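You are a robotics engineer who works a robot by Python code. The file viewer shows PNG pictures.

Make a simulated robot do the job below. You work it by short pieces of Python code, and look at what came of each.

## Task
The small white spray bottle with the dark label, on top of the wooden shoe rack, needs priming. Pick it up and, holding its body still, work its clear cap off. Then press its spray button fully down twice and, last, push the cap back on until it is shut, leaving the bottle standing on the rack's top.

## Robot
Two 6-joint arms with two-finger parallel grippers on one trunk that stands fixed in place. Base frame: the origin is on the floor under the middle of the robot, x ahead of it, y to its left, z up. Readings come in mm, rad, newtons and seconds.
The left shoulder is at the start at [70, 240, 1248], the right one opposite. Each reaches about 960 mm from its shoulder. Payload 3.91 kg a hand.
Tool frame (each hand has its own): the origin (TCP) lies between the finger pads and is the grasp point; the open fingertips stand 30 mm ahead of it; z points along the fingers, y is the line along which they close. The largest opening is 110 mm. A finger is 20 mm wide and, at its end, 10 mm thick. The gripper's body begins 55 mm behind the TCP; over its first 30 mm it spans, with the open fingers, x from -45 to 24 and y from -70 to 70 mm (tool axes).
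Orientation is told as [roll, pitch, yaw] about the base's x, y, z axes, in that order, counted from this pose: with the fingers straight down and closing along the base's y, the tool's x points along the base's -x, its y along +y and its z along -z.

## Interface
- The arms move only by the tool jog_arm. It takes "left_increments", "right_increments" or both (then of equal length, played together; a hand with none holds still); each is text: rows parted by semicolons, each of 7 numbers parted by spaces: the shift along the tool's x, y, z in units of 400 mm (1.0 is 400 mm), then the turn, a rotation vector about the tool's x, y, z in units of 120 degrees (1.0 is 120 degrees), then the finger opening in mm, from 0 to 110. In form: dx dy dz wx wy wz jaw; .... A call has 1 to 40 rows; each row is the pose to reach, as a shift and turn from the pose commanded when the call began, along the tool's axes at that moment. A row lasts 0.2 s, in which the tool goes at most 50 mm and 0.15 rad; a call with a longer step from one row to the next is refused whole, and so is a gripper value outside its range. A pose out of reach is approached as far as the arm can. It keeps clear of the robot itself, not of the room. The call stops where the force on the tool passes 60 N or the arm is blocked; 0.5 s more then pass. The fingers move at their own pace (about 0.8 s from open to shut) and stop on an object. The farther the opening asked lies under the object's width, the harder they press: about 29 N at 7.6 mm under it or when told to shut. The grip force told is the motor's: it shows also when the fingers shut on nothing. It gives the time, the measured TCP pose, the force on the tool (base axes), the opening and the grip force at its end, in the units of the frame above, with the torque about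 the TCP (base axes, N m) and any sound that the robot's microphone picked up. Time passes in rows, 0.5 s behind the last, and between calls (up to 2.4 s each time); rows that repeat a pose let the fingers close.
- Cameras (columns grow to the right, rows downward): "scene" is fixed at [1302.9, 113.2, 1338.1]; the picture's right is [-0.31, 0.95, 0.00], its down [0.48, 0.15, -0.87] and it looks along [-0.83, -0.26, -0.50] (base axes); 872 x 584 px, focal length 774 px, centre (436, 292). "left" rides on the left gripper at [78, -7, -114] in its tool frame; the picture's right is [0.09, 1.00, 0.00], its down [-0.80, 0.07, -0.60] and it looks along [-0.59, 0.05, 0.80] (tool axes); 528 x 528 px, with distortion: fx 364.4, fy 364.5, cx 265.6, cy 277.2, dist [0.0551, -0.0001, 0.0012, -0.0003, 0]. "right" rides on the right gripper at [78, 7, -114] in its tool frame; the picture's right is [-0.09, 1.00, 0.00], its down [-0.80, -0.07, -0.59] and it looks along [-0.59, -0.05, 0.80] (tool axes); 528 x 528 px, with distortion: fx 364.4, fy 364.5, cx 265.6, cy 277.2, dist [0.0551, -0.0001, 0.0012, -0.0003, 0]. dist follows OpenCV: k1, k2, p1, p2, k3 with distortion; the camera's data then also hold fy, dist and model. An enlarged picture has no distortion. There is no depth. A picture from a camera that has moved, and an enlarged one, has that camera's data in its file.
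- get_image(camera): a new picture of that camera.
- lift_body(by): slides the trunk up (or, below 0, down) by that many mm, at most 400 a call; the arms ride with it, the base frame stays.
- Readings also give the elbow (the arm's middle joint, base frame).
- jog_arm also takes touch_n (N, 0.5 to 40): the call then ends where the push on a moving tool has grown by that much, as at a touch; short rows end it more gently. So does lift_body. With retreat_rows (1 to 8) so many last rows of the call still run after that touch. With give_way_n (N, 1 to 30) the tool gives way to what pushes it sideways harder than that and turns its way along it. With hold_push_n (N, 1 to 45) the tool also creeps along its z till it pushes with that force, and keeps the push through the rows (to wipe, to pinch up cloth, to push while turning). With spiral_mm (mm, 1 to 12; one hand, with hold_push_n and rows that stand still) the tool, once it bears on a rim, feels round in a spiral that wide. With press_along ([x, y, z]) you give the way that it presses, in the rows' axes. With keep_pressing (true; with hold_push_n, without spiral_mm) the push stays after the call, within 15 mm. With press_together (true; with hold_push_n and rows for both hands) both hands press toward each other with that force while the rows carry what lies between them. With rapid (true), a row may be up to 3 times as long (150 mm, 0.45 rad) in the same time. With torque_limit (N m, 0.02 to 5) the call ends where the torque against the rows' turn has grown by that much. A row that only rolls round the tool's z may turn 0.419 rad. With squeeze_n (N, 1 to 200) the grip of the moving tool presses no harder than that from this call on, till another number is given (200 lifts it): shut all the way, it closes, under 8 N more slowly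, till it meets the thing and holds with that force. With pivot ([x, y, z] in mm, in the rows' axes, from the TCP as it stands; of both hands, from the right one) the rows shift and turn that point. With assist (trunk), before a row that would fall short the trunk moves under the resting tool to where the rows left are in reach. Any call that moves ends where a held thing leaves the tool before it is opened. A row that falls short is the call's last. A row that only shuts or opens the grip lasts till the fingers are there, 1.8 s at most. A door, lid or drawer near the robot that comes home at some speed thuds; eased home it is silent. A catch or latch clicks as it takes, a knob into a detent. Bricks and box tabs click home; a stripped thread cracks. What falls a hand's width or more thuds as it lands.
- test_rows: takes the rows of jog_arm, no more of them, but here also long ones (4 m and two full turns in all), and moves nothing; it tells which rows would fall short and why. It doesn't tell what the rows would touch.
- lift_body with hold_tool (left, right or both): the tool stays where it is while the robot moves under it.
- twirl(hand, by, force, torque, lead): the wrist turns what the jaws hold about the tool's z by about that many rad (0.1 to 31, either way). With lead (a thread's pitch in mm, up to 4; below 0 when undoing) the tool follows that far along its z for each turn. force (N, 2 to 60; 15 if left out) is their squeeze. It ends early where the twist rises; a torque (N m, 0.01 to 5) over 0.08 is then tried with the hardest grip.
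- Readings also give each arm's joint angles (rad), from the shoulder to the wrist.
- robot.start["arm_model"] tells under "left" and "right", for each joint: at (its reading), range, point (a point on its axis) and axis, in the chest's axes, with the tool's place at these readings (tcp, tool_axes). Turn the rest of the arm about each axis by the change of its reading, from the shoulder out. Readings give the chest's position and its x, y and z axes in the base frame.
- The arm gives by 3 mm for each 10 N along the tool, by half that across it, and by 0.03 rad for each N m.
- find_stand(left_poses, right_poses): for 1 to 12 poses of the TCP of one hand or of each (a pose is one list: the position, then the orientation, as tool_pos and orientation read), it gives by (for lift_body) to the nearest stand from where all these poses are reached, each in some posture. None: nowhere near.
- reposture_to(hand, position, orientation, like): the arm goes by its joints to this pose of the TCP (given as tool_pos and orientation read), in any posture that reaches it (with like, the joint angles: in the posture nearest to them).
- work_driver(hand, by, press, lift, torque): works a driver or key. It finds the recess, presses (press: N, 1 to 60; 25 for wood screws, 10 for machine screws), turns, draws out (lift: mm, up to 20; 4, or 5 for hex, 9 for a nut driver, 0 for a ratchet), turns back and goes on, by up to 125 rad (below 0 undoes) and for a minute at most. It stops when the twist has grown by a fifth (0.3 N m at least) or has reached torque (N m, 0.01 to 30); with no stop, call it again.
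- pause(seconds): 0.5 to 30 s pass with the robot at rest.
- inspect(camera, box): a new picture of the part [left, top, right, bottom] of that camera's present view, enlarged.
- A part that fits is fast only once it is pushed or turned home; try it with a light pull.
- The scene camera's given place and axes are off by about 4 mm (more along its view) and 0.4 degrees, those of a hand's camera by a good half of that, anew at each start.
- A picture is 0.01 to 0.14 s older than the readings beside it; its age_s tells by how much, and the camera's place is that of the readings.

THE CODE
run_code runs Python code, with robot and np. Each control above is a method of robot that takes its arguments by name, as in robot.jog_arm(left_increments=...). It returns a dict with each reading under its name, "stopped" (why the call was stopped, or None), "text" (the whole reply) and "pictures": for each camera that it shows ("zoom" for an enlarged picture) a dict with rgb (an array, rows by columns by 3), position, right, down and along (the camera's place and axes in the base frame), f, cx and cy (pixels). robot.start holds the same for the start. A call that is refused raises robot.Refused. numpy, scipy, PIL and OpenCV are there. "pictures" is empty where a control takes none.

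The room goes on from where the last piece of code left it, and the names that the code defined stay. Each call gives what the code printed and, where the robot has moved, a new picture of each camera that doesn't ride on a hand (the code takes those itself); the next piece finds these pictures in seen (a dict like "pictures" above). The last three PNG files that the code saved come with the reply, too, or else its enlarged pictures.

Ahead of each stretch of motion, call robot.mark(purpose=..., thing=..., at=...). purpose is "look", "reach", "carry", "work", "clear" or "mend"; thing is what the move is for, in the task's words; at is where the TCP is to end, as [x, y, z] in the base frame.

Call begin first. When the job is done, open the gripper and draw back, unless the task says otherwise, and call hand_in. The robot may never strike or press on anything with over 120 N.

Request:
begin()

```text
The code runs in /workdir/runs/start0.
clock: 0.0
left_tool_pos: [724.8, 238.6, 905.9]
left_orientation: [0.001, 0.003, -0.001]
left_ft_force: [0.3, -0.3, -0.2]
left_moment: [0.03, -0.01, -0.02]
left_grip_width: 109.9
left_finger_force: 0.1
left_joint angles: [0.81, 0.0, 0.0, 1.15, 0.0, -1.958, -0.002]
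left_elbow: [379.6, 238.9, 982.3]
right_tool_pos: [345.0, -411.8, 954.8]
right_orientation: [0.001, 0.001, 0.0]
right_ft_force: [0.0, 0.0, 0.6]
right_moment: [-0.01, 0.01, 0.0]
right_grip_width: 110.0
right_finger_force: 0.1
right_joint angles: [-0.305, 1.484, 0.0, 2.351, 1.292, -1.414, 0.787]
right_elbow: [75.0, -650.2, 1208.9]
trunk travel left (down, up): [-743.0, 197.0]
chest position: [4.0, -0.5, 1247.7]
chest axes: [[1.0, 0.0, -0.0028], [0.0, 1.0, 0.0013], [0.0028, -0.0013, 1.0]]
at 0 s; pictures: scene
```

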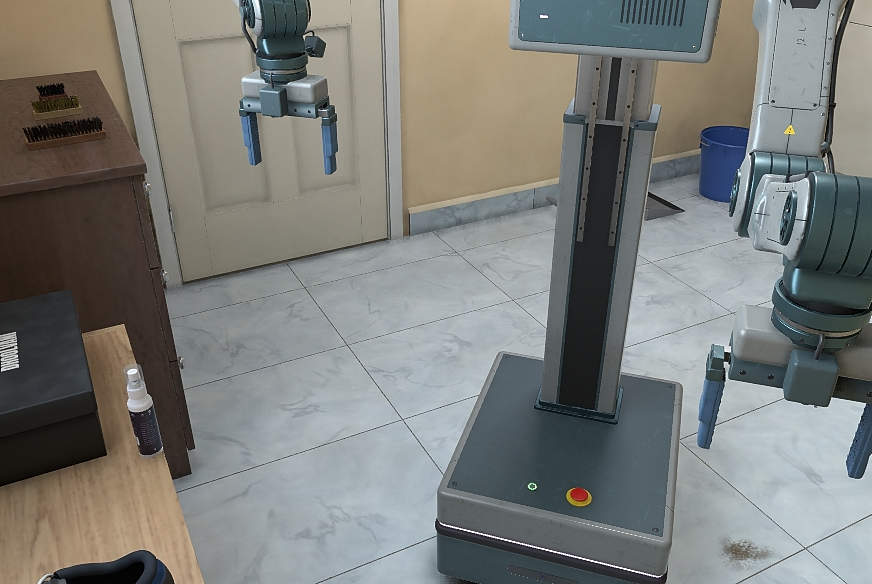

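```python
import numpy as np, json
from PIL import Image
print(robot.start.keys())
for k,v in robot.start.items():
    if k not in('pictures','text'): print(k,v)
p=robot.start['pictures']['scene']
print({k:v for k,v in p.items() if k!='rgb'})
z=robot.inspect(camera='scene',box=[90,350,210,470])
print(z['text'])
print({k:v for k,v in z['pictures']['zoom'].items() if k!='rgb'})
Image.fromarray(z['pictures']['zoom']['rgb']).save('z0.png')
L0=robot.get_image(camera='left')['pictures']['left']; R0=robot.get_image(camera='right')['pictures']['right']
Image.fromarray(L0['rgb']).save('l0.png');Image.fromarray(R0['rgb']).save('r0.png')
print({k:v for k,v in L0.items() if k!='rgb'})
```

```text
dict_keys(['stopped', 'text', 'clock', 'left_tool_pos', 'left_orientation', 'left_ft_force', 'left_moment', 'left_grip_width', 'left_finger_force', 'left_joint angles', 'left_elbow', 'right_tool_pos', 'right_orientation', 'right_ft_force', 'right_moment', 'right_grip_width', 'right_finger_force', 'right_joint angles', 'right_elbow', 'trunk travel left (down, up)', 'chest position', 'chest axes', 'pictures', 'arm_model'])
stopped None
clock 0.0
left_tool_pos [724.8, 238.6, 905.9]
left_orientation [0.001, 0.003, -0.001]
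left_ft_force [0.3, -0.3, -0.2]
left_moment [0.03, -0.01, -0.02]
left_grip_width 109.9
left_finger_force 0.1
left_joint angles [0.81, 0.0, 0.0, 1.15, 0.0, -1.958, -0.002]
left_elbow [379.6, 238.9, 982.3]
right_tool_pos [345.0, -411.8, 954.8]
right_orientation [0.001, 0.001, 0.0]
right_ft_force [0.0, 0.0, 0.6]
right_moment [-0.01, 0.01, 0.0]
right_grip_width 110.0
right_finger_force 0.1
right_joint angles [-0.305, 1.484, 0.0, 2.351, 1.292, -1.414, 0.787]
right_elbow [75.0, -650.2, 1208.9]
trunk travel left (down, up) [-743.0, 197.0]
chest position [4.0, -0.5, 1247.7]
chest axes [[1.0, 0.0, -0.0028], [0.0, 1.0, 0.0013], [0.0028, -0.0013, 1.0]]
arm_model {'left': {'at': [0.80983, 0.00017, 0.0, 1.15052, 0.0, -1.95843, -0.00105], 'range': [[-1.15192, 2.96706], [-0.40143, 2.56563], [0.0, 0.0], [0.03491, 2.51327], [-2.86234, 2.86234], [-2.00713, 2.00713], [-3.00197, 3.00197]], 'point': [[66.5, 167.4, 0.7], [66.5, 241.6, 0.6], [155.8, 241.6, -84.0], [378.0, 241.4, -266.9], [492.1, 241.4, -241.3], [718.3, 241.6, -147.7], [718.5, 241.5, -202.7]], 'axis': [[0.0, -1.0, 0.0013], [0.6877, 0.001, 0.726], [0.0, 0.0, 0.0], [0.0001, -1.0, 0.0012], [-0.9241, -0.0006, -0.3822], [0.0002, -1.0, 0.0011], [-0.0046, 0.0011, 1.0]], 'slides': [False, False, False, False, False, False, False], 'tcp': [719.1, 241.4, -337.7], 'tool_axes': [[-1.0, 0.0008, -0.0046], [0.0008, 1.0, -0.0011], [0.0046, -0.0011, -1.0]]}, 'right': {'at': [-0.30578, 1.48283, 0.0, 2.35078, 1.29224, -1.41424, 0.78767], 'range': [[-1.15192, 2.96706], [-0.40143, 2.56563], [0.0, 0.0], [0.03491, 2.51327], [-2.86234, 2.86234], [-2.00713, 2.00713], [-3.00197, 3.00197]], 'point': [[66.5, -164.1, 1.1], [66.5, -238.3, 1.2], [63.3, -360.9, -9.0], [74.9, -646.8, -38.6], [168.2, -580.3, -61.7], [338.8, -408.8, -99.4], [339.0, -408.9, -154.4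]], 'axis': [[0.0, -1.0, 0.0013], [-0.9545, 0.0004, 0.2983], [0.0, 0.0, 0.0], [0.2972, -0.0866, 0.9509], [0.6969, 0.7004, -0.1541], [0.7092, -0.705, 0.0033], [0.0037, -0.001, -1.0]], 'slides': [False, False, False, False, False, False, False], 'tcp': [339.5, -409.0, -289.4], 'tool_axes': [[-1.0, -0.0007, -0.0037], [-0.0007, 1.0, -0.001], [0.0037, -0.001, -1.0]]}}
{'position': array([1302.9,  113.2, 1338.1]), 'right': array([-0.3055,  0.9522,  0.    ]), 'down': array([ 0.4751,  0.1524, -0.8666]), 'along': array([-0.8252, -0.2647, -0.4989]), 'f': 774.4, 'cx': 436.0, 'cy': 292.0, 'age_s': 0.031}
4.87 times; it has an f, cx and cy of its own
{'position': array([1302.9,  113.2, 1338.1]), 'right': array([-0.3055,  0.9522,  0.    ]), 'down': array([ 0.4751,  0.1524, -0.8666]), 'along': array([-0.8252, -0.2647, -0.4989]), 'f': 3769.0, 'cx': 1827.9, 'cy': -282.3, 'age_s': 0.031}
{'position': array([ 647.9,  232.5, 1021.5]), 'right': array([-8.840e-02,  9.961e-01, -3.000e-04]), 'down': array([0.801 , 0.0713, 0.5944]), 'along': array([ 0.592 ,  0.0522, -0.8042]), 'f': 364.4, 'cx': 265.6, 'cy': 277.2, 'fy': 364.5, 'dist': array([ 0.0551, -0.0001,  0.0012, -0.0003,  0.    ]), 'model': 'radial', 'age_s': 0.05}
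at 0 s; pictures: z0.png, l0.png, r0.png
```

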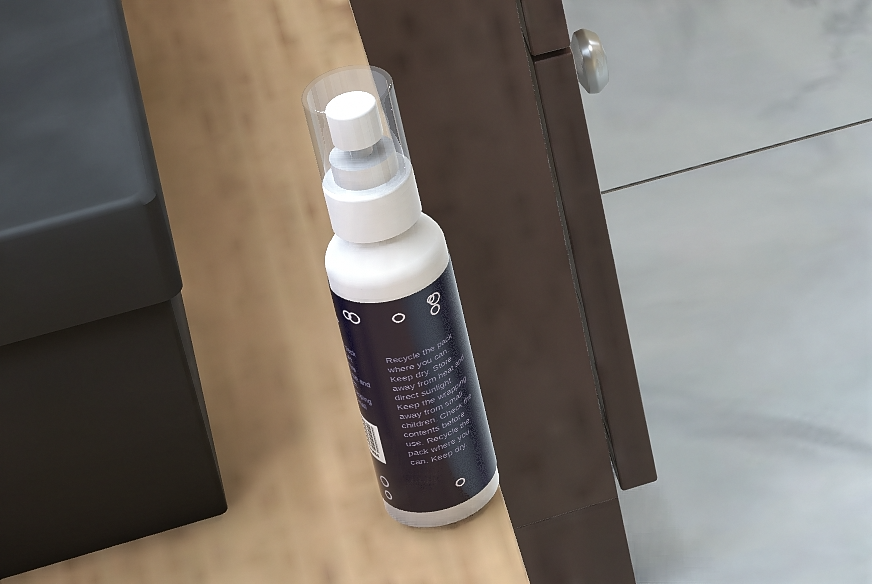

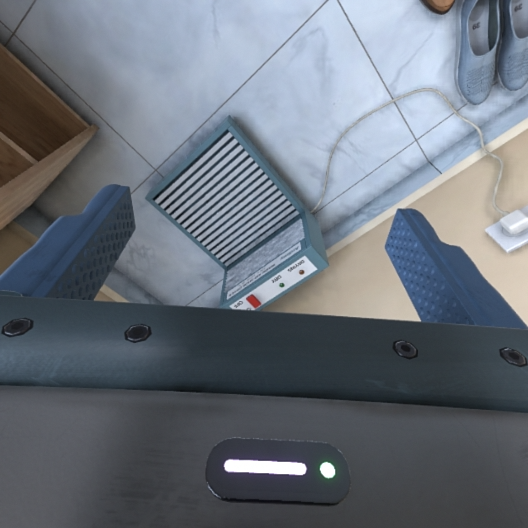

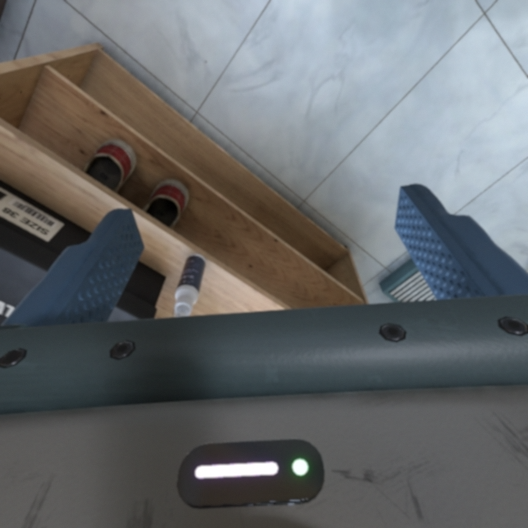

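```python
import cv2
def ray(p,u,v):
    if 'dist' in p and p.get('dist') is not None:
        K=np.array([[p['f'],0,p['cx']],[0,p.get('fy',p['f']),p['cy']],[0,0,1]])
        x,y=cv2.undistortPoints(np.array([[[u,v]]],float),K,np.array(p['dist'])).ravel()
    else:
        x=(u-p['cx'])/p['f'];y=(v-p['cy'])/p['f']
    d=np.array(p['along'])+x*np.array(p['right'])+y*np.array(p['down'])
    return np.array(p['position'],float),d/np.linalg.norm(d)
def tri(*rs):
    A=np.zeros((3,3));b=np.zeros(3)
    for o,d in rs:
        M=np.eye(3)-np.outer(d,d);A+=M;b+=M@o
    X=np.linalg.solve(A,b)
    return X,[float(np.linalg.norm(np.cross(X-o,d))) for o,d in rs]
def onz(p,u,v,z):
    o,d=ray(p,u,v);return o+d*(z-o[2])/d[2]
def proj(p,X):
    X=np.array(X,float)-p['position']
    z=X@p['along'];x=X@p['right']/z;y=X@p['down']/z
    if p.get('dist') is not None:
        k1,k2,p1,p2,k3=p['dist'];r2=x*x+y*y;f=1+k1*r2+k2*r2*r2
        x,y=x*f+2*p1*x*y+p2*(r2+2*x*x),y*f+p1*(r2+2*y*y)+2*p2*x*y
    return np.array([p['cx']+p['f']*x,p['cy']+p.get('fy',p['f'])*y])
def zoom(cam,box,name):
    z=robot.inspect(camera=cam,box=[int(round(b)) for b in box])['pictures']['zoom']
    Image.fromarray(z['rgb']).save(name);return z
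np.set_printoptions(precision=3,suppress=True)
S0=robot.start['pictures']['scene']; Z0=z['pictures']['zoom']
ZR0=zoom('right',[140,235,240,335],'zr0.png')
ZS1=zoom('scene',[0,270,300,584],'zs1.png')
ZR1=zoom('right',[0,20,400,340],'zr1.png')
```

```text
at 0 s; pictures: zr0.png, zs1.png, zr1.png
```

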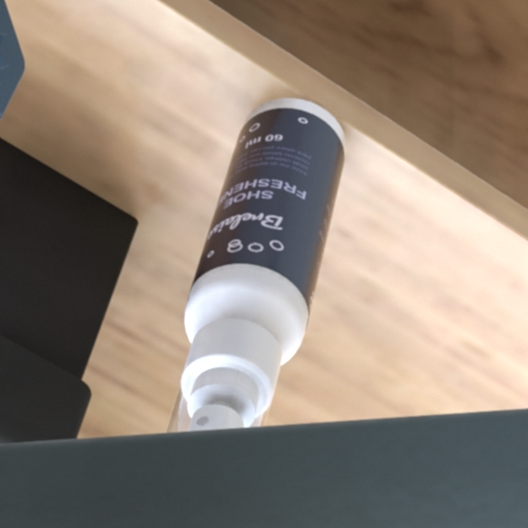

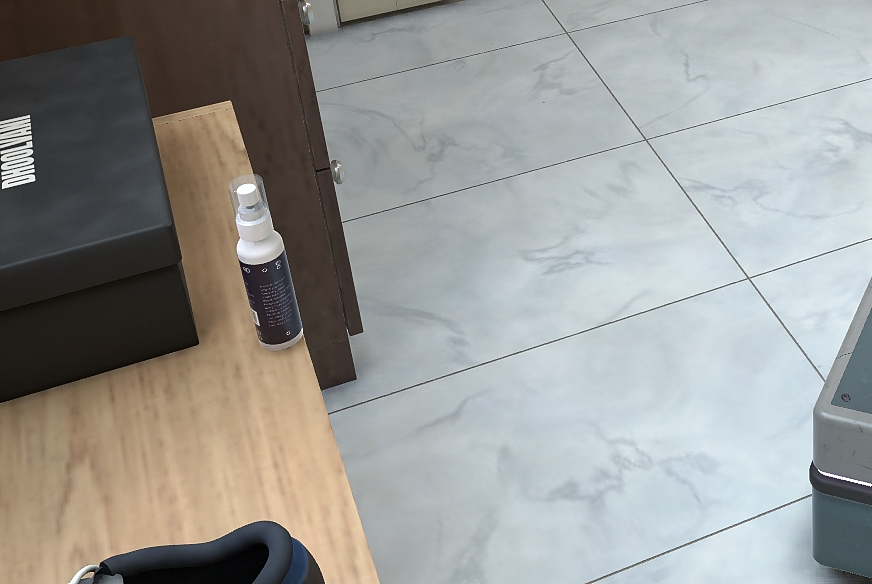

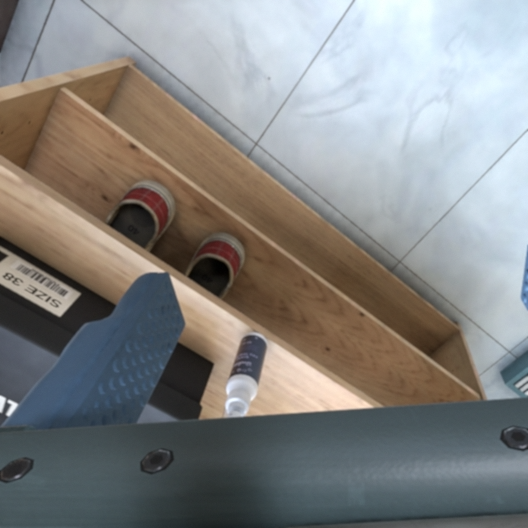

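```python
Xb,e=tri(ray(Z0,227,512),ray(ZR0,137,220));print('box corner',Xb,e)
X,e=tri(ray(Z0,391,272),ray(ZR0,249,305));print('label top centre',X,e)
X,e=tri(ray(Z0,443,494),ray(ZR0,295,138));print('bottom centre',X,e)
X,e=tri(ray(Z0,368,179),ray(ZR0,226,388));print('collar top centre',X,e)
X,e=tri(ray(Z0,181,291),ray(ZR0,88,388));print('lid corner bottom',X,e)
zt=Xb[2]
for uv in [(231,101),(328,415),(379,583)]: print('rack edge',onz(ZS1,*uv,zt))
for uv in [(160,0),(528,240)]: print('rack edge R',onz(ZR0,*uv,zt))
for uv in [(198,345),(0,402)]: print('box',onz(ZS1,*uv,zt))
for uv in [(137,220),(0,140)]: print('box R',onz(ZR0,*uv,zt))
print('shoe',onz(ZS1,270,525,zt+70))
print('floor tile', onz(S0,348,345,0),onz(S0,404,419,0),onz(R0,195,112,0),onz(R0,303,204,0))
```

```text
box corner [ 624.315 -610.348  560.767] [2.3442831894348894, 2.344283189434914]
label top centre [ 597.012 -552.821  645.467] [2.5676748596512513, 2.5676748596515133]
bottom centre [ 597.242 -552.813  560.703] [2.6813917328011643, 2.6813917328012384]
collar top centre [ 597.636 -552.949  679.795] [2.1908082270078237, 2.1908082270078344]
lid corner bottom [ 623.315 -605.86   645.414] [2.2776021204945, 2.2776021204944352]
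rack edge [ 311.533 -819.052  560.767]
rack edge [ 659.335 -471.268  560.767]
rack edge [ 780.194 -351.155  560.767]
rack edge R [ 542.708 -580.75   560.767]
rack edge R [ 642.172 -481.872  560.767]
box [ 624.697 -613.783  560.767]
box [ 723.163 -714.498  560.767]
box R [ 622.818 -607.967  560.767]
box R [ 588.129 -643.393  560.767]
shoe [ 809.829 -397.996  630.767]
floor tile [-514.045 -755.696    0.   ] [-230.669 -469.312    0.   ] [ 480.884 -614.154    0.   ] [ 774.212 -329.219    0.   ]
at 0 s; pictures: none, as the robot has not moved
```

```python
from scipy.spatial.transform import Rotation as Rot, Slerp
from scipy.optimize import least_squares
AM=robot.start['arm_model']
R_DOWN=np.diag([-1.,1,-1])
def rpy2R(o): return Rot.from_euler('xyz',o).as_matrix()@R_DOWN
def R2rpy(R): return Rot.from_matrix(R@R_DOWN.T).as_euler('xyz')
def fk(h,q,chest):
    m=AM[h];R=np.eye(3);t=np.zeros(3);pts=[]
    for i in range(7):
        a=np.array(m['axis'][i]);p=np.array(m['point'][i])
        pts.append(R@p+t+chest)
        if np.linalg.norm(a)<.5: continue
        Ri=Rot.from_rotvec(a/np.linalg.norm(a)*(q[i]-m['at'][i])).as_matrix()
        t=t+R@(p-Ri@p);R=R@Ri
    return R@np.array(m['tcp'])+t+chest,R@np.array(m['tool_axes']).T,pts
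IDX=[0,1,3,4,5,6]
def ik(h,P,R,chest,q0):
    rg=np.array(AM[h]['range'])[IDX]
    def f(x):
        q=np.zeros(7);q[IDX]=x;p,r,_=fk(h,q,chest)
        return np.r_[(p-P)/200,Rot.from_matrix(r@R.T).as_rotvec()]
    s=least_squares(f,np.clip(np.array(q0)[IDX],rg[:,0]+1e-4,rg[:,1]-1e-4),bounds=(rg[:,0],rg[:,1]))
    q=np.zeros(7);q[IDX]=s.x;return q,np.linalg.norm(s.fun)
def side(az,pitch=0,camup=False):
    a=np.radians(az);p=np.radians(pitch)
    z=np.array([np.cos(a)*np.cos(p),np.sin(a)*np.cos(p),-np.sin(p)]);y=np.array([-np.sin(a),np.cos(a),0])
    if camup:y=-y
    return np.c_[np.cross(y,z),y,z]
ch0=np.array(robot.start['chest position'])
qr0=np.array(robot.start['right_joint angles']);ql0=np.array(robot.start['left_joint angles'])
print(fk('right',qr0,ch0)[:2])
rng=np.random.default_rng(0)
def allik(h,P,R,ch,n=14):
    rg=np.array(AM[h]['range']);out=[]
    for i in range(n):
        q,e=ik(h,np.array(P,float),R,ch,rng.uniform(rg[:,0],rg[:,1]))
        if e<1e-3 and not any(np.abs(q-o).max()<.02 for o in out): out.append(q)
    return out
for dz in(-150,-250,-350):
    ch=ch0+[0,0,dz]
    for q in allik('right',[597,-553,620],side(-45),ch): print(dz,'grasp',q,fk('right',q,ch)[2][3])
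    for q in allik('right',[520,-60,970+dz],side(50),ch): print(dz,'workR',q,fk('right',q,ch)[2][3])
    for q in allik('left',[520,-60,1050+dz],side(-65),ch): print(dz,'workL',q,fk('left',q,ch)[2][3])
zoom('scene',[660,290,872,500],'a.png');zoom('scene',[200,0,400,190],'b.png');zoom('scene',[105,355,170,420],'c.png');
```

```text
(array([ 343.805, -409.656,  958.724]), array([[-1.   , -0.002,  0.005],
       [-0.002,  1.   , -0.002],
       [-0.005, -0.002, -1.   ]]))
-150 grasp [ 0.067  0.341  0.     1.269 -1.477 -0.711  1.903] [ 117.428 -376.413  714.99 ]
-150 grasp [ 0.067  0.341  0.     1.269  1.665  0.711 -1.238] [ 117.38  -376.421  714.987]
-150 workR [-0.074 -0.131  0.     2.065  1.141 -1.001 -1.068] [  61.492 -185.751  691.921]
-150 workR [-0.074 -0.131  0.     2.065 -2.001  1.001  2.074] [  61.429 -185.765  691.921]
-250 grasp [ 0.029  0.43   0.     1.569 -1.109 -0.786  1.528] [ 102.286 -410.181  627.221]
-250 grasp [ 0.029  0.43   0.     1.57   2.032  0.785 -1.614] [ 102.237 -410.192  627.222]
-250 workR [-0.074 -0.131  0.     2.065  1.141 -1.001 -1.068] [  61.492 -185.751  591.921]
-250 workR [-0.074 -0.131  0.     2.065 -2.001  1.001  2.074] [  61.429 -185.765  591.921]
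-350 grasp [ 0.054  0.538  0.     1.792  2.318  0.926 -1.88 ] [ 110.503 -449.327  548.75 ]
-350 grasp [ 0.054  0.538  0.     1.792 -0.824 -0.926  1.261] [ 110.559 -449.309  548.746]
-350 workR [-0.074 -0.131  0.     2.065  1.141 -1.001 -1.068] [  61.492 -185.751  491.921]
-350 workR [-0.074 -0.131  0.     2.065 -2.001  1.001  2.074] [  61.429 -185.765  491.921]
at 0 s; pictures: a.png, b.png, c.png
```

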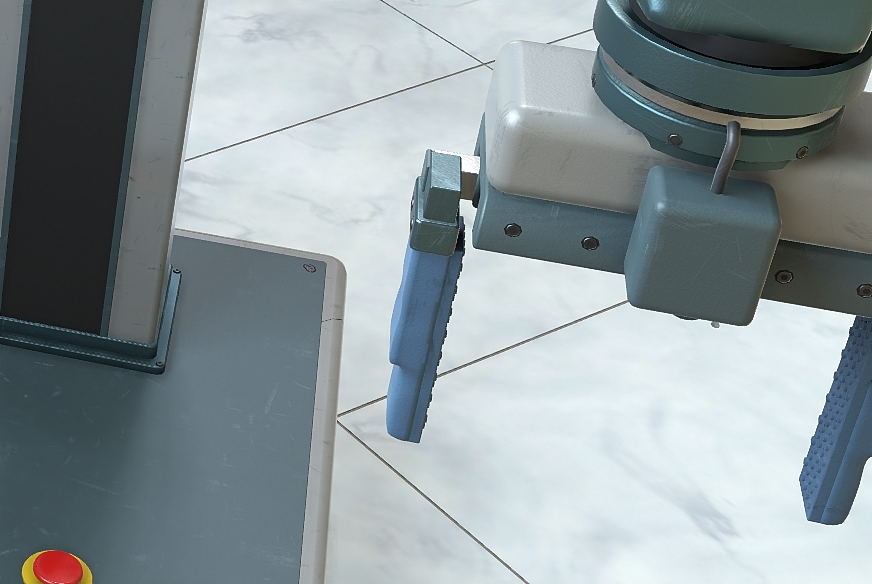

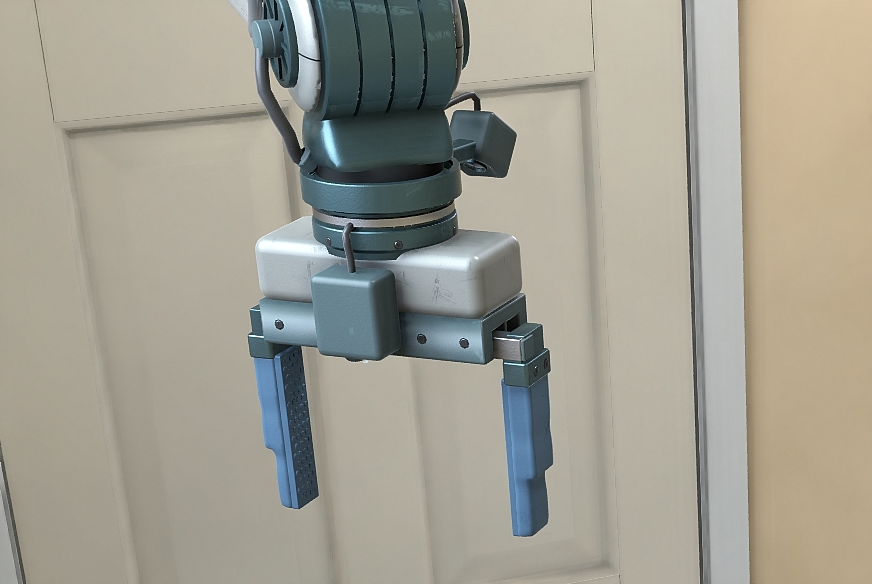

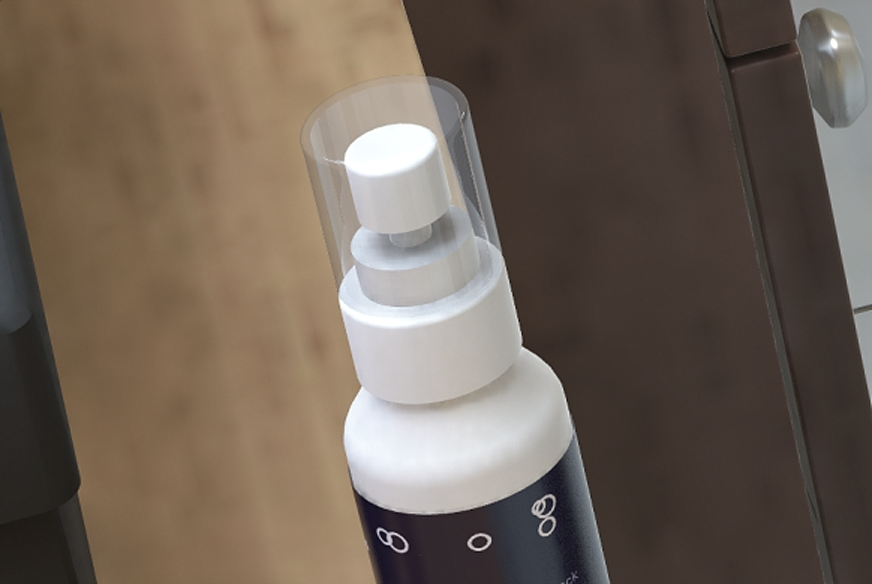

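```python
ZC=zoom('scene',[105,355,170,420],'c.png')
def circ(c,r,R=np.eye(3),n=360):
    t=np.linspace(0,2*np.pi,n);return np.array(c)+r*(np.outer(np.cos(t),R[:,0])+np.outer(np.sin(t),R[:,1]))
def projN(p,Xs): return np.array([proj(p,X) for X in Xs])
def draw(p,curves,name,s=1):
    im=cv2.resize(p['rgb'],None,fx=s,fy=s,interpolation=cv2.INTER_CUBIC).copy()
    for c in curves:
        for u in projN(p,c)[::6]: cv2.circle(im,tuple(int(round(k)) for k in (u+.5)*s-.5),1,(255,0,0),-1)
    Image.fromarray(im).save(name)
obs={'captop':(ZC,[(300,137),(318,103),(360,81),(410,74),(450,82),(469,105)]),
'btntop':(ZC,[(344,160),(360,136),(400,123),(436,137),(420,164),(375,177)]),
'btnbot':(ZC,[(360,221),(392,234),(430,224),(450,203)]),
'intop':(ZC,[(351,250),(368,267),(400,271),(440,261),(470,233)]),
'inbot':(ZC,[(362,294),(400,306),(445,297),(478,270)]),
'coltop':(ZC,[(339,293),(360,318),(400,324),(450,313),(490,286),(502,262)]),
'colbot':(ZC,[(360,387),(385,401),(420,404),(470,392),(505,370),(522,345)]),
'labtop':(ZC,[(355,487),(390,509),(440,514),(500,501),(550,470),(573,437)]),
'bot':(Z0,[(390,515),(410,526),(440,526),(475,513),(497,492)])}
names=list(obs)
def res(x):
    out=[]
    for i,k in enumerate(names):
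        p,uv=obs[k];zz,r=x[2+2*i:4+2*i]
        for u in uv:
            P=onz(p,*u,zz);out.append(np.hypot(*(P[:2]-x[:2]))-r)
    out.append((x[-2]-560.7)*3)
    return out
x0=[597,-553,712,12,706,7,696,7,688,9,680,9,680,12.5,664,12.5,645,17,560.7,17]
s=least_squares(res,x0);print(s.x[:2],np.abs(s.fun).max())
for i,k in enumerate(names):print(k,round(s.x[2+2*i]-560.7,1),round(s.x[3+2*i],2))
def smooth(n):
    t=np.arange(1,n+1)/n;return t*t*(3-2*t)
def simpath(h,poses,ch,q):
    out=[]
    for P,R in poses:
        q,e=ik(h,P,R,ch,q);out.append(np.r_[q,e])
    return np.array(out)
def lin(P0,R0_,P1,R1,n):
    sl=Slerp([0,1],Rot.from_matrix([R0_,R1]));P0=np.array(P0,float);P1=np.array(P1,float)
    return [(P0+(P1-P0)*t,sl(t).as_matrix()) for t in smooth(n)]
for dz in(-300,):
    ch=ch0+[0,0,dz]
    a=simpath('right',lin([345,-412,955+dz],R_DOWN,[526,-482,620],side(-45),8)+lin([526,-482,620],side(-45),[597,-553,620],side(-45),2),ch,qr0);print(a)
    b=simpath('right',lin([597,-553,680],side(-45),[520,0,690],side(65),12),ch,a[-1,:7]);print(b)
    c=simpath('left',lin([725,239,906+dz],R_DOWN,[496,90,768],side(-75),10)+lin([496,90,768],side(-75),[522,-7,768],side(-75),2)+[(np.array([522,-7,815.]),side(-75))],ch,ql0);print(c)
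```

```text
[ 595.326 -557.41 ] 0.25895729750061314
captop 149.4 12.36
btntop 143.7 6.97
btnbot 132.5 6.71
intop 126.9 8.87
inbot 120.4 9.13
coltop 119.3 12.08
colbot 104.2 12.62
labtop 85.6 16.88
bot 0.0 16.84
[[-0.341  1.51   0.     2.35   1.223 -1.349  0.837  0.   ]
 [-0.364  1.473  0.     2.375  0.996 -1.318  0.965  0.   ]
 [-0.315  1.221  0.     2.387  0.625 -1.439  0.979  0.   ]
 [-0.286  0.927  0.     2.353  0.176 -1.442  0.908  0.   ]
 [-0.259  0.665  0.     2.255 -0.256 -1.273  0.892  0.   ]
 [-0.216  0.489  0.     2.115 -0.632 -1.07   1.026  0.   ]
 [-0.166  0.397  0.     1.987 -0.928 -0.958  1.226  0.   ]
 [-0.142  0.368  0.     1.932 -1.048 -0.931  1.323  0.   ]
 [-0.057  0.436  0.     1.818 -0.992 -0.903  1.353  0.   ]
 [ 0.034  0.482  0.     1.689 -0.957 -0.85   1.382  0.   ]]
[[ 0.044  0.545  0.     1.835 -0.788 -0.919  1.227  0.   ]
 [ 0.002  0.532  0.     1.897 -0.753 -0.851  1.188  0.   ]
 [-0.051  0.506  0.     1.976 -0.687 -0.742  1.11   0.   ]
 [-0.099  0.462  0.     2.051 -0.551 -0.599  0.954  0.   ]
 [-0.131  0.397  0.     2.109 -0.247 -0.457  0.62   0.   ]
 [-0.138  0.308  0.     2.142  0.32  -0.409  0.013  0.   ]
 [-0.118  0.197  0.     2.148  0.825 -0.531 -0.539  0.   ]
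 [-0.081  0.073  0.     2.128  1.055 -0.743 -0.824  0.   ]
 [-0.037 -0.048  0.     2.089  1.138 -0.955 -0.966  0.   ]
 [ 0.003 -0.148  0.     2.042  1.16  -1.126 -1.044  0.   ]
 [ 0.031 -0.215  0.     2.002  1.161 -1.235 -1.087  0.   ]
 [ 0.041 -0.239  0.     1.986  1.16  -1.274 -1.101  0.   ]]
[[ 0.783 -0.001  0.     1.204  0.029 -1.952 -0.016  0.   ]
 [ 0.708  0.007  0.     1.374  0.126 -1.95  -0.056  0.   ]
 [ 0.612  0.028  0.     1.579  0.289 -1.918 -0.098  0.   ]
 [ 0.511  0.065  0.     1.77   0.504 -1.835 -0.142  0.   ]
 [ 0.409  0.114  0.     1.921  0.743 -1.696 -0.209  0.   ]
 [ 0.316  0.156  0.     2.021  0.975 -1.531 -0.326  0.   ]
 [ 0.244  0.174  0.     2.075  1.185 -1.396 -0.493  0.   ]
 [ 0.198  0.165  0.     2.097  1.358 -1.325 -0.666  0.   ]
 [ 0.176  0.144  0.     2.104  1.471 -1.306 -0.793  0.   ]
 [ 0.169  0.134  0.     2.105  1.511 -1.306 -0.84   0.   ]
 [ 0.198 -0.063  0.     2.071  1.345 -1.402 -0.858  0.   ]
 [ 0.218 -0.239  0.     2.02   1.194 -1.467 -0.912  0.   ]
 [ 0.296 -0.256  0.     2.073  1.159 -1.508 -0.789  0.   ]]
at 0 s; pictures: c.png
```

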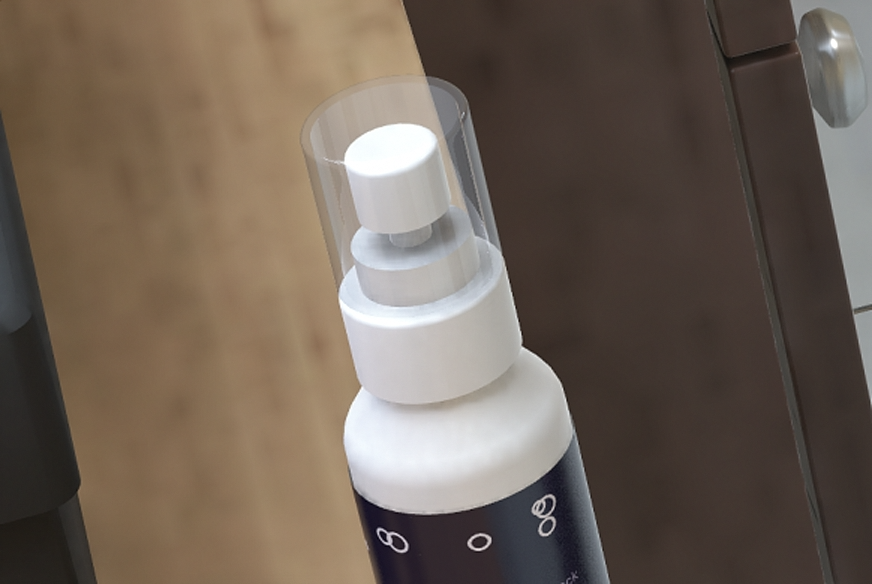

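```python
ST=dict(robot.start)
def upd(r,show=True):
    global ST
    ST=r
    if show:
        print('t',r['clock'],'stopped',r['stopped'])
        for h in('left','right'):
            print(' ',h,r[h+'_tool_pos'],r[h+'_orientation'],'F',r[h+'_ft_force'],'M',r[h+'_moment'],'w',r[h+'_grip_width'],r[h+'_finger_force'],'q',r[h+'_joint angles'])
        ex={k:v for k,v in r.items() if k not in robot.start}
        if ex: print('  ',ex)
    return r
def pose(h): return np.array(ST[h+'_tool_pos'],float),rpy2R(ST[h+'_orientation'])
CMD={}
def rows(h,path,base=None):
    P0,Rb=base if base is not None else CMD[h];out=[]
    for P,R,j in path:
        d=Rb.T@(np.array(P)-P0)/400;w=Rot.from_matrix(Rb.T@R).as_rotvec()/np.radians(120)
        out.append(' '.join('%.6f'%v for v in np.r_[d,w])+' %.1f'%j)
    return '; '.join(out)
def go(left=None,right=None,test=False,**kw):
    a={}
    if left: a['left_increments']=rows('left',left)
    if right: a['right_increments']=rows('right',right)
    if test: return robot.test_rows(**a)['text']
    r=upd(robot.jog_arm(**a,**kw))
    for h,p in(('left',left),('right',right)):
        if p: CMD[h]=(np.array(p[-1][0],float),p[-1][1]) if not r['stopped'] else pose(h)
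    return r
def bez(ps,t):
    ps=[np.array(p,float) for p in ps]
    while len(ps)>1: ps=[a+(b-a)*t for a,b in zip(ps,ps[1:])]
    return ps[0]
def curve(ps,Ra,Rb,j0,j1,n,rs=0,re=1):
    sl=Slerp([0,1],Rot.from_matrix([Ra,Rb]))
    return [(bez(ps,t),sl(np.clip((t-rs)/(re-rs),0,1)).as_matrix(),j0+(j1-j0)*t) for t in smooth(n)]
def steps(h,path):
    ps=[CMD[h]]+[p[:2] for p in path]
    return max(np.linalg.norm(a[0]-b[0]) for a,b in zip(ps,ps[1:])),max(Rot.from_matrix(a[1].T@b[1]).magnitude() for a,b in zip(ps,ps[1:]))
B=np.array([597.,-553,560.7]);nrm=np.array([1,-1,0])/2**.5;edg=np.array([1,1,0])/2**.5;UP=np.array([0,0,1.])
G=B+UP*62
robot.mark(purpose='reach',thing='small white spray bottle',at=G.tolist())
r=upd(robot.lift_body(by=-310));print(r['chest position'])
CMD['left']=pose('left');CMD['right']=pose('right')
P0,Ra=CMD['right'];pre=G-nrm*80
path=curve([P0,pre-nrm*60,pre],Ra,side(-45),110,70,19)
print(steps('right',path));t=go(right=path,test=True);print(t)
```

```text
t 4.1 stopped None
  left [724.4, 240.8, 598.2] [0.001, 0.003, -0.003] F [-0.8, -0.7, 0.2] M [0.02, -0.03, 0.01] w 109.9 0.0 q [0.813, 0.0, 0.0, 1.148, -0.002, -1.96, -0.002]
  right [343.8, -412.6, 647.0] [0.001, 0.003, 0.0] F [0.3, -0.6, -0.3] M [0.04, 0.01, 0.0] w 110.0 0.1 q [-0.302, 1.485, 0.0, 2.349, 1.297, -1.415, 0.787]
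[2.7, -1.8, 937.8]
(np.float64(18.72401228853641), 0.13572066301187682)
every row is in reach
at 4 s; pictures: scene
```

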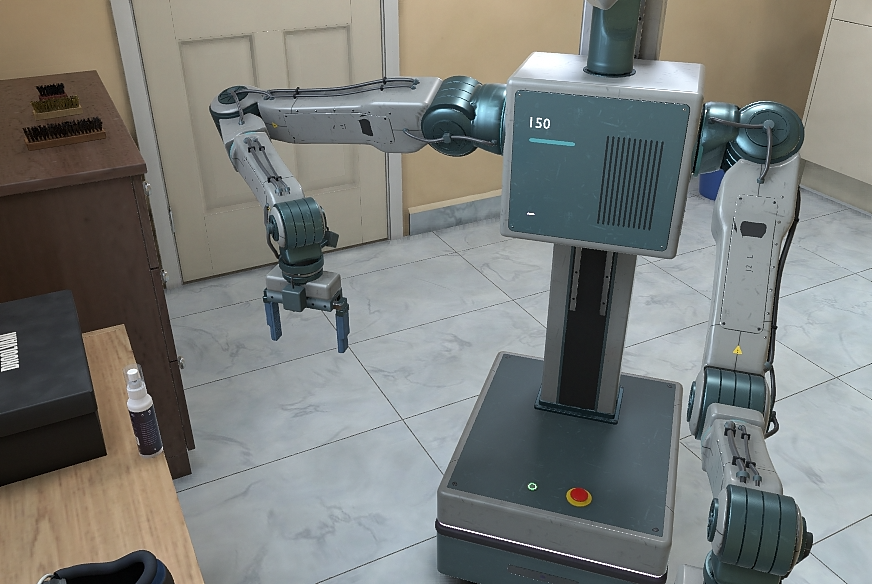

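```python
r=go(right=path)
def pic(cam,name=None):
    p=robot.get_image(camera=cam)['pictures'][cam]
    if name: Image.fromarray(p['rgb']).save(name)
    return p
R1=pic('right','r1.png')
PROF=[(0,16.85),(85.6,16.85),(104.2,12.6),(119.8,12.5),(126.9,9),(132.5,6.8),(143.9,6.9),(149.4,12.35)]
def model(Bc,R=np.eye(3),prof=None): return [circ(Bc+R[:,2]*h,r,R) for h,r in (prof or PROF)]
draw(R1,model(B),'r1m.png',2)
print(CMD['right'][0],R2rpy(CMD['right'][1]),pose('right')[1])
```

```text
t 9.0 stopped None
  left [724.3, 239.3, 596.5] [0.001, 0.003, -0.001] F [1.1, 0.0, -0.7] M [-0.02, 0.02, -0.03] w 109.9 0.1 q [0.812, 0.0, 0.0, 1.147, -0.002, -1.958, -0.002]
  right [540.2, -494.8, 622.5] [2.162, -1.567, -2.944] F [-0.8, -1.0, -0.7] M [-0.01, 0.0, 0.01] w 70.1 0.0 q [-0.103, 0.41, 0.0, 1.927, -0.993, -0.942, 1.302]
   {"right joints allow a turn about the tool's z of": [1.571, -4.189]}
solution.py:74: UserWarning: Gimbal lock detected. Setting third angle to zero since it is not possible to uniquely determine all angles.
[ 540.431 -496.431  622.7  ] [-0.785 -1.571  0.   ] [[ 0.004  0.705  0.71 ]
 [ 0.001  0.71  -0.705]
 [-1.     0.003  0.002]]
at 9 s; pictures: scene, r1.png, r1m.png
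```

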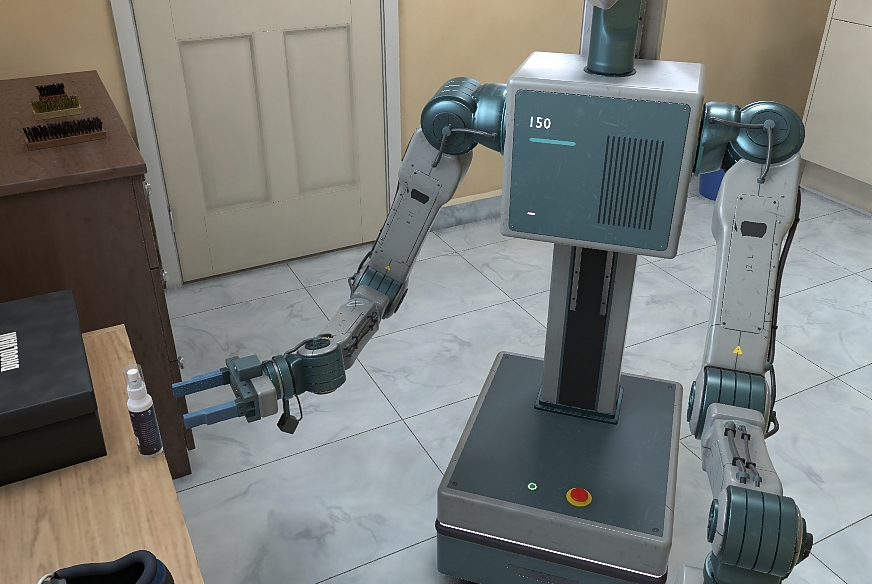

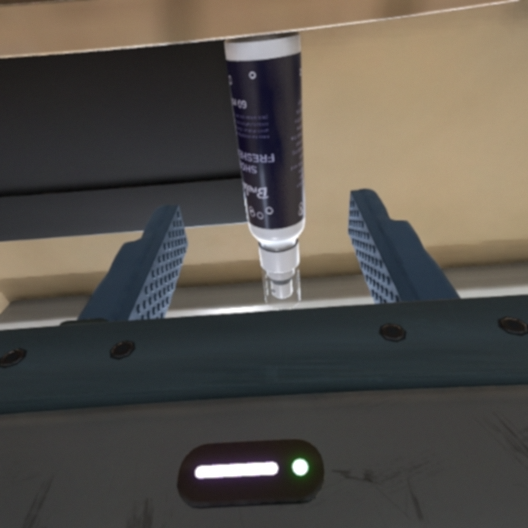

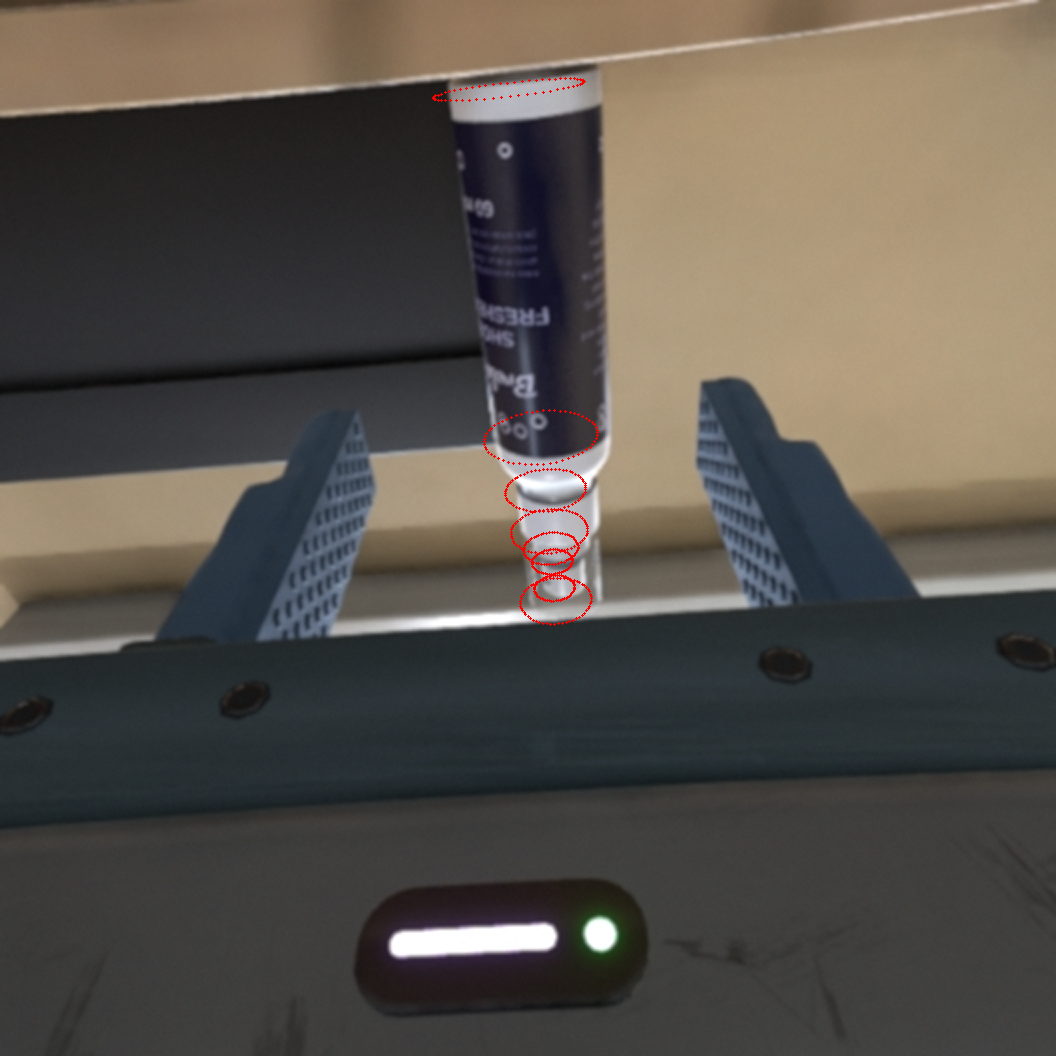

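```python
import warnings;warnings.filterwarnings('ignore')
def fingers(h,w=None):
    P,R=pose(h);w=ST[h+'_grip_width'] if w is None else w;cs=[]
    for s in(-1,1):
        for yy in (w/2,):
            c=[(10,s*yy,-45),(10,s*yy,30),(-10,s*yy,30),(-10,s*yy,-45)]
            for a,b in zip(c,c[1:]): cs.append(P+np.linspace(a,b,180)@R.T)
    return cs
ZR=zoom('right',[110,100,430,420],'x.png')
draw(ZR,fingers('right'),'r1f.png',2)
ZS=zoom('scene',[115,355,265,465],'x.png')
draw(ZS,fingers('right')+model(B),'s1f.png',2)
ZR2=zoom('right',[235,225,325,315],'r1z.png')
```

```text
at 9 s; pictures: x.png, s1f.png, r1z.png
```

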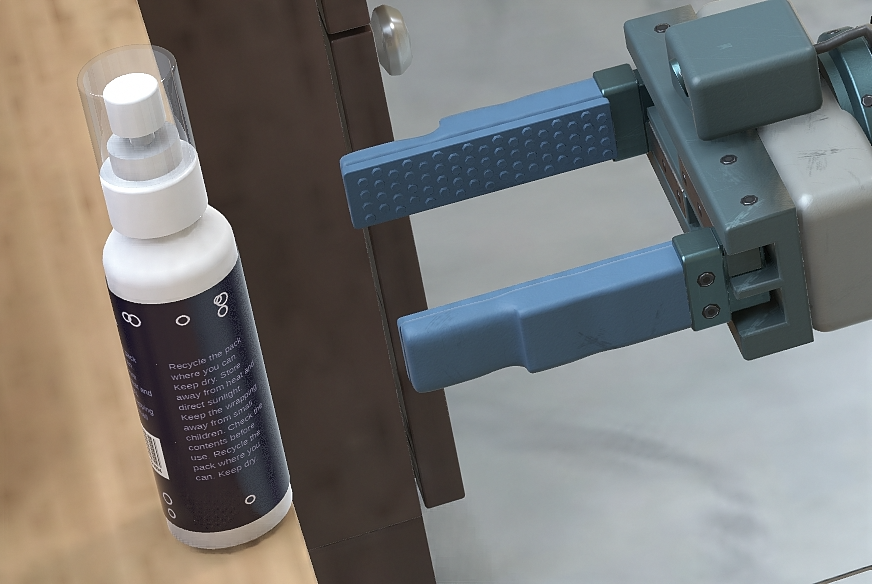

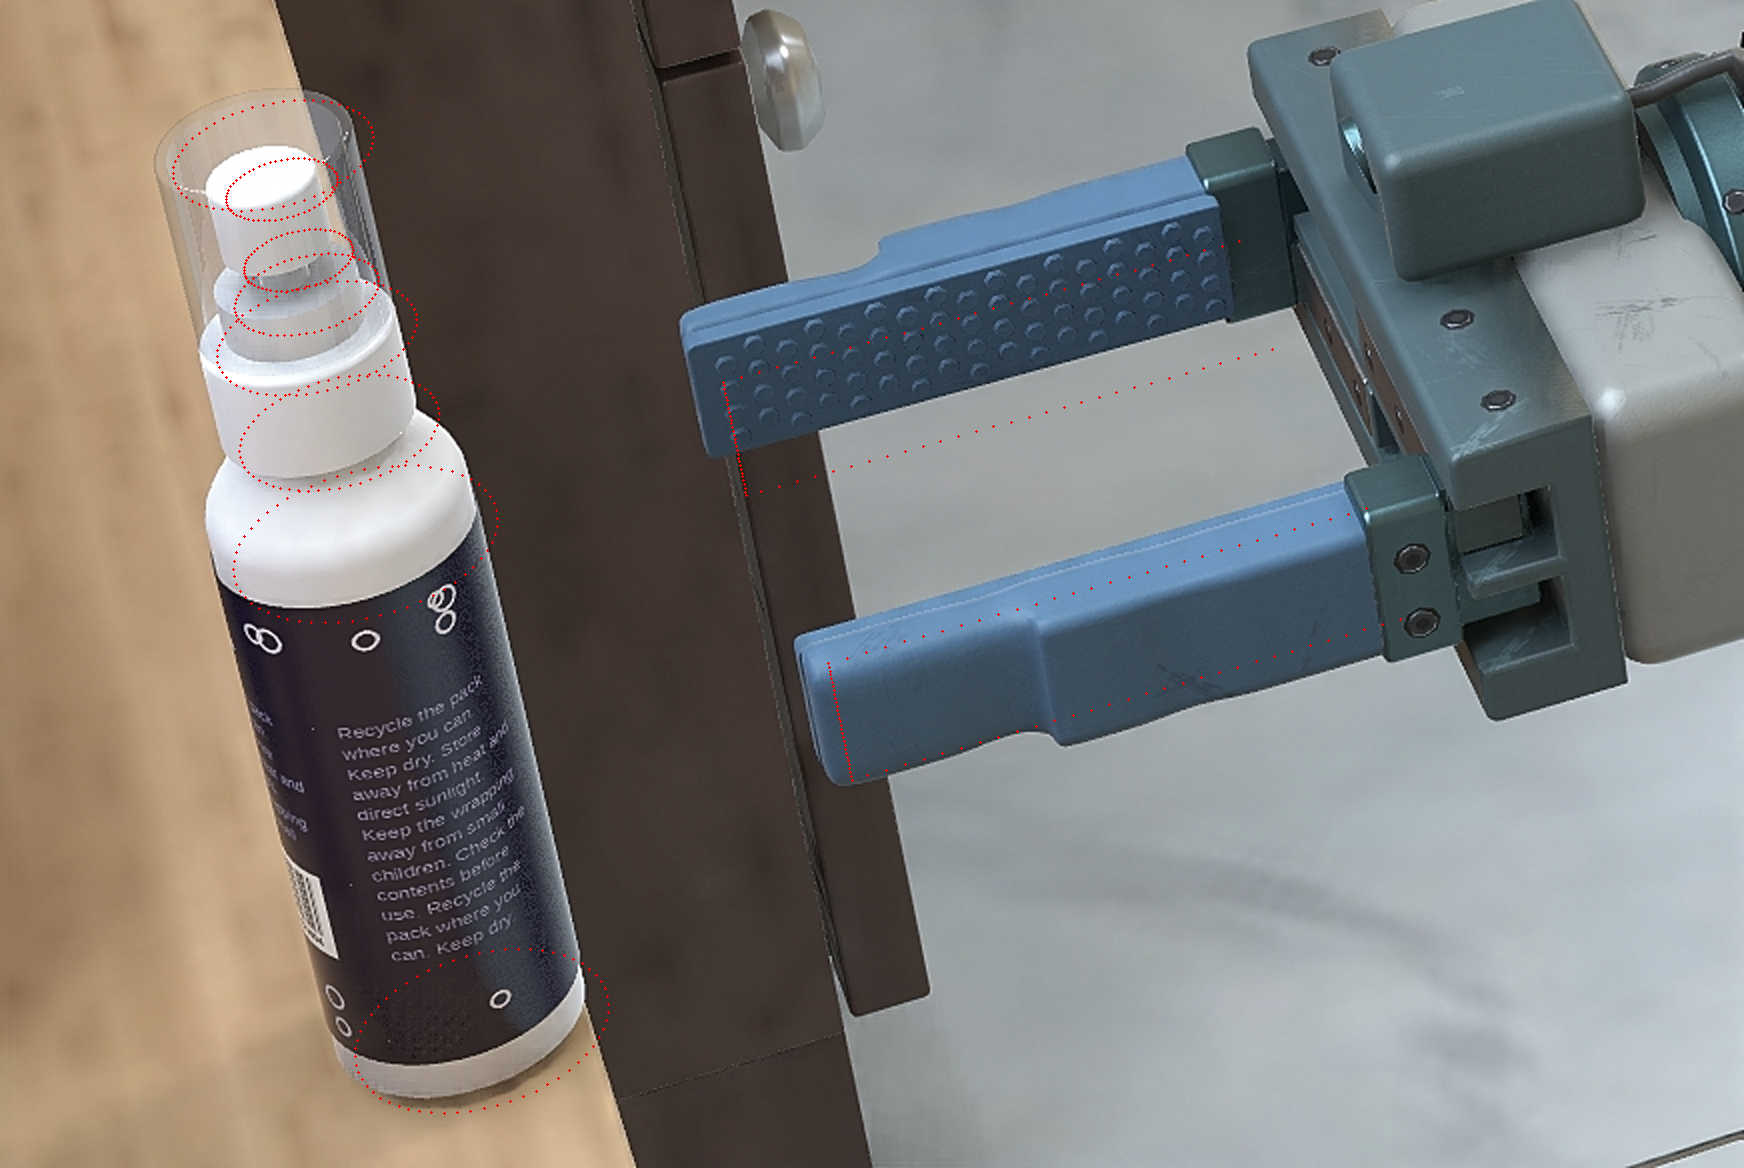

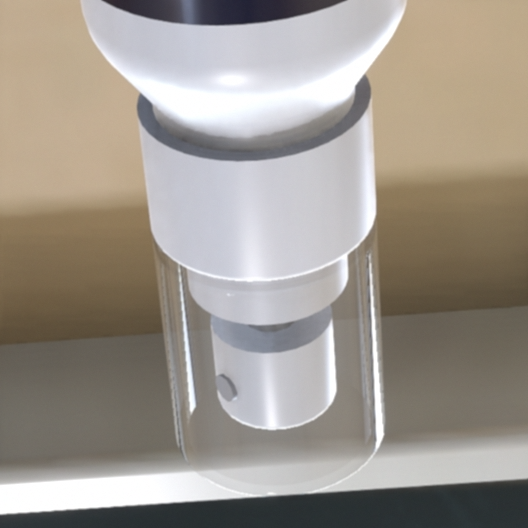

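View /workdir/runs/start0/r1f.png

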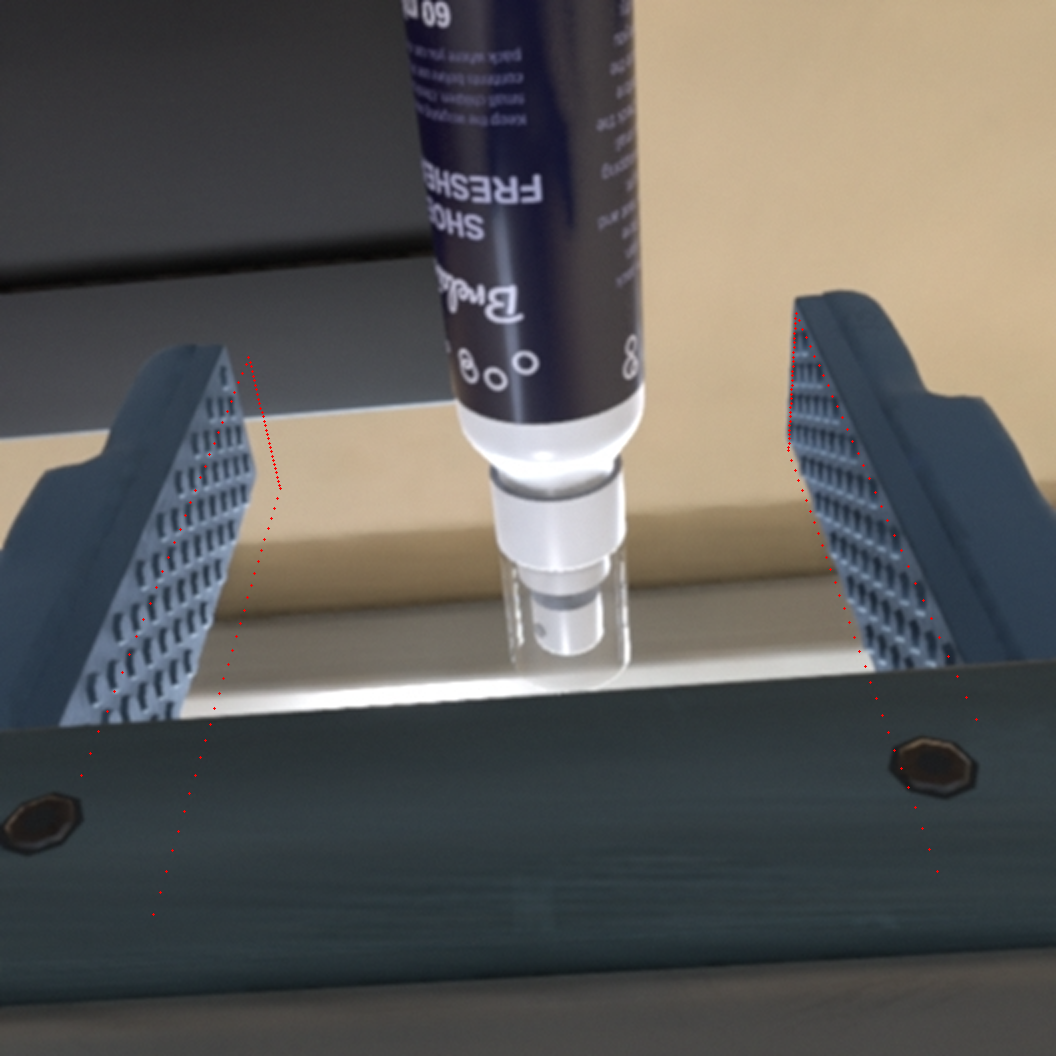

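```python
G=B+UP*62+edg*4
robot.mark(purpose='reach',thing='small white spray bottle',at=G.tolist())
P0,Ra=CMD['right']
path=curve([P0,G-nrm*40,G],Ra,side(-45),70,56,7)+[(G,side(-45),0)]*2
r=go(right=path)
print(r['text'])
pic('right','r2.png');zoom('scene',[85,355,235,465],'s2.png');
```

```text
t 11.6 stopped None
  left [724.3, 239.3, 596.6] [0.001, 0.003, -0.001] F [-0.2, 0.3, -0.4] M [0.0, 0.02, -0.04] w 109.9 0.0 q [0.812, 0.0, 0.0, 1.148, -0.002, -1.958, -0.002]
  right [598.5, -548.8, 624.6] [-0.214, -1.572, -0.57] F [0.1, 0.4, 1.0] M [-0.02, 0.02, 0.0] w 31.8 28.6 q [0.042, 0.489, 0.0, 1.728, -0.923, -0.871, 1.337]
   {'left_mean force': [0.18, 0.32, 0.34], 'right_mean force': [0.24, 0.39, 1.27], "right joints allow a turn about the tool's z of": [1.571, -4.363]}
clock: 11.6
left_tool_pos: [724.3, 239.3, 596.6]
left_orientation: [0.001, 0.003, -0.001]
left_ft_force: [-0.2, 0.3, -0.4]
left_mean force: [0.18, 0.32, 0.34]
left_moment: [0.0, 0.02, -0.04]
left_grip_width: 109.9
left_finger_force: 0.0
left_joint angles: [0.812, 0.0, 0.0, 1.148, -0.002, -1.958, -0.002]
left_elbow: [381.9, 240.2, 670.5]
right_tool_pos: [598.5, -548.8, 624.6]
right_orientation: [-0.214, -1.572, -0.57]
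right_ft_force: [0.1, 0.4, 1.0]
right_mean force: [0.24, 0.39, 1.27]
right_moment: [-0.02, 0.02, 0.0]
right_grip_width: 31.8
right_finger_force: 28.6
right_joint angles: [0.042, 0.489, 0.0, 1.728, -0.923, -0.871, 1.337]
right_elbow: [104.4, -432.3, 578.1]
right joints allow a turn about the tool's z of: [1.571, -4.363]
trunk travel left (down, up): [-433.0, 507.0]
chest position: [2.1, -1.0, 938.5]
chest axes: [[1.0, 0.0, -0.0028], [0.0, 1.0, 0.0006], [0.0028, -0.0006, 1.0]]
at 12 s; pictures: scene, r2.png, s2.png
```

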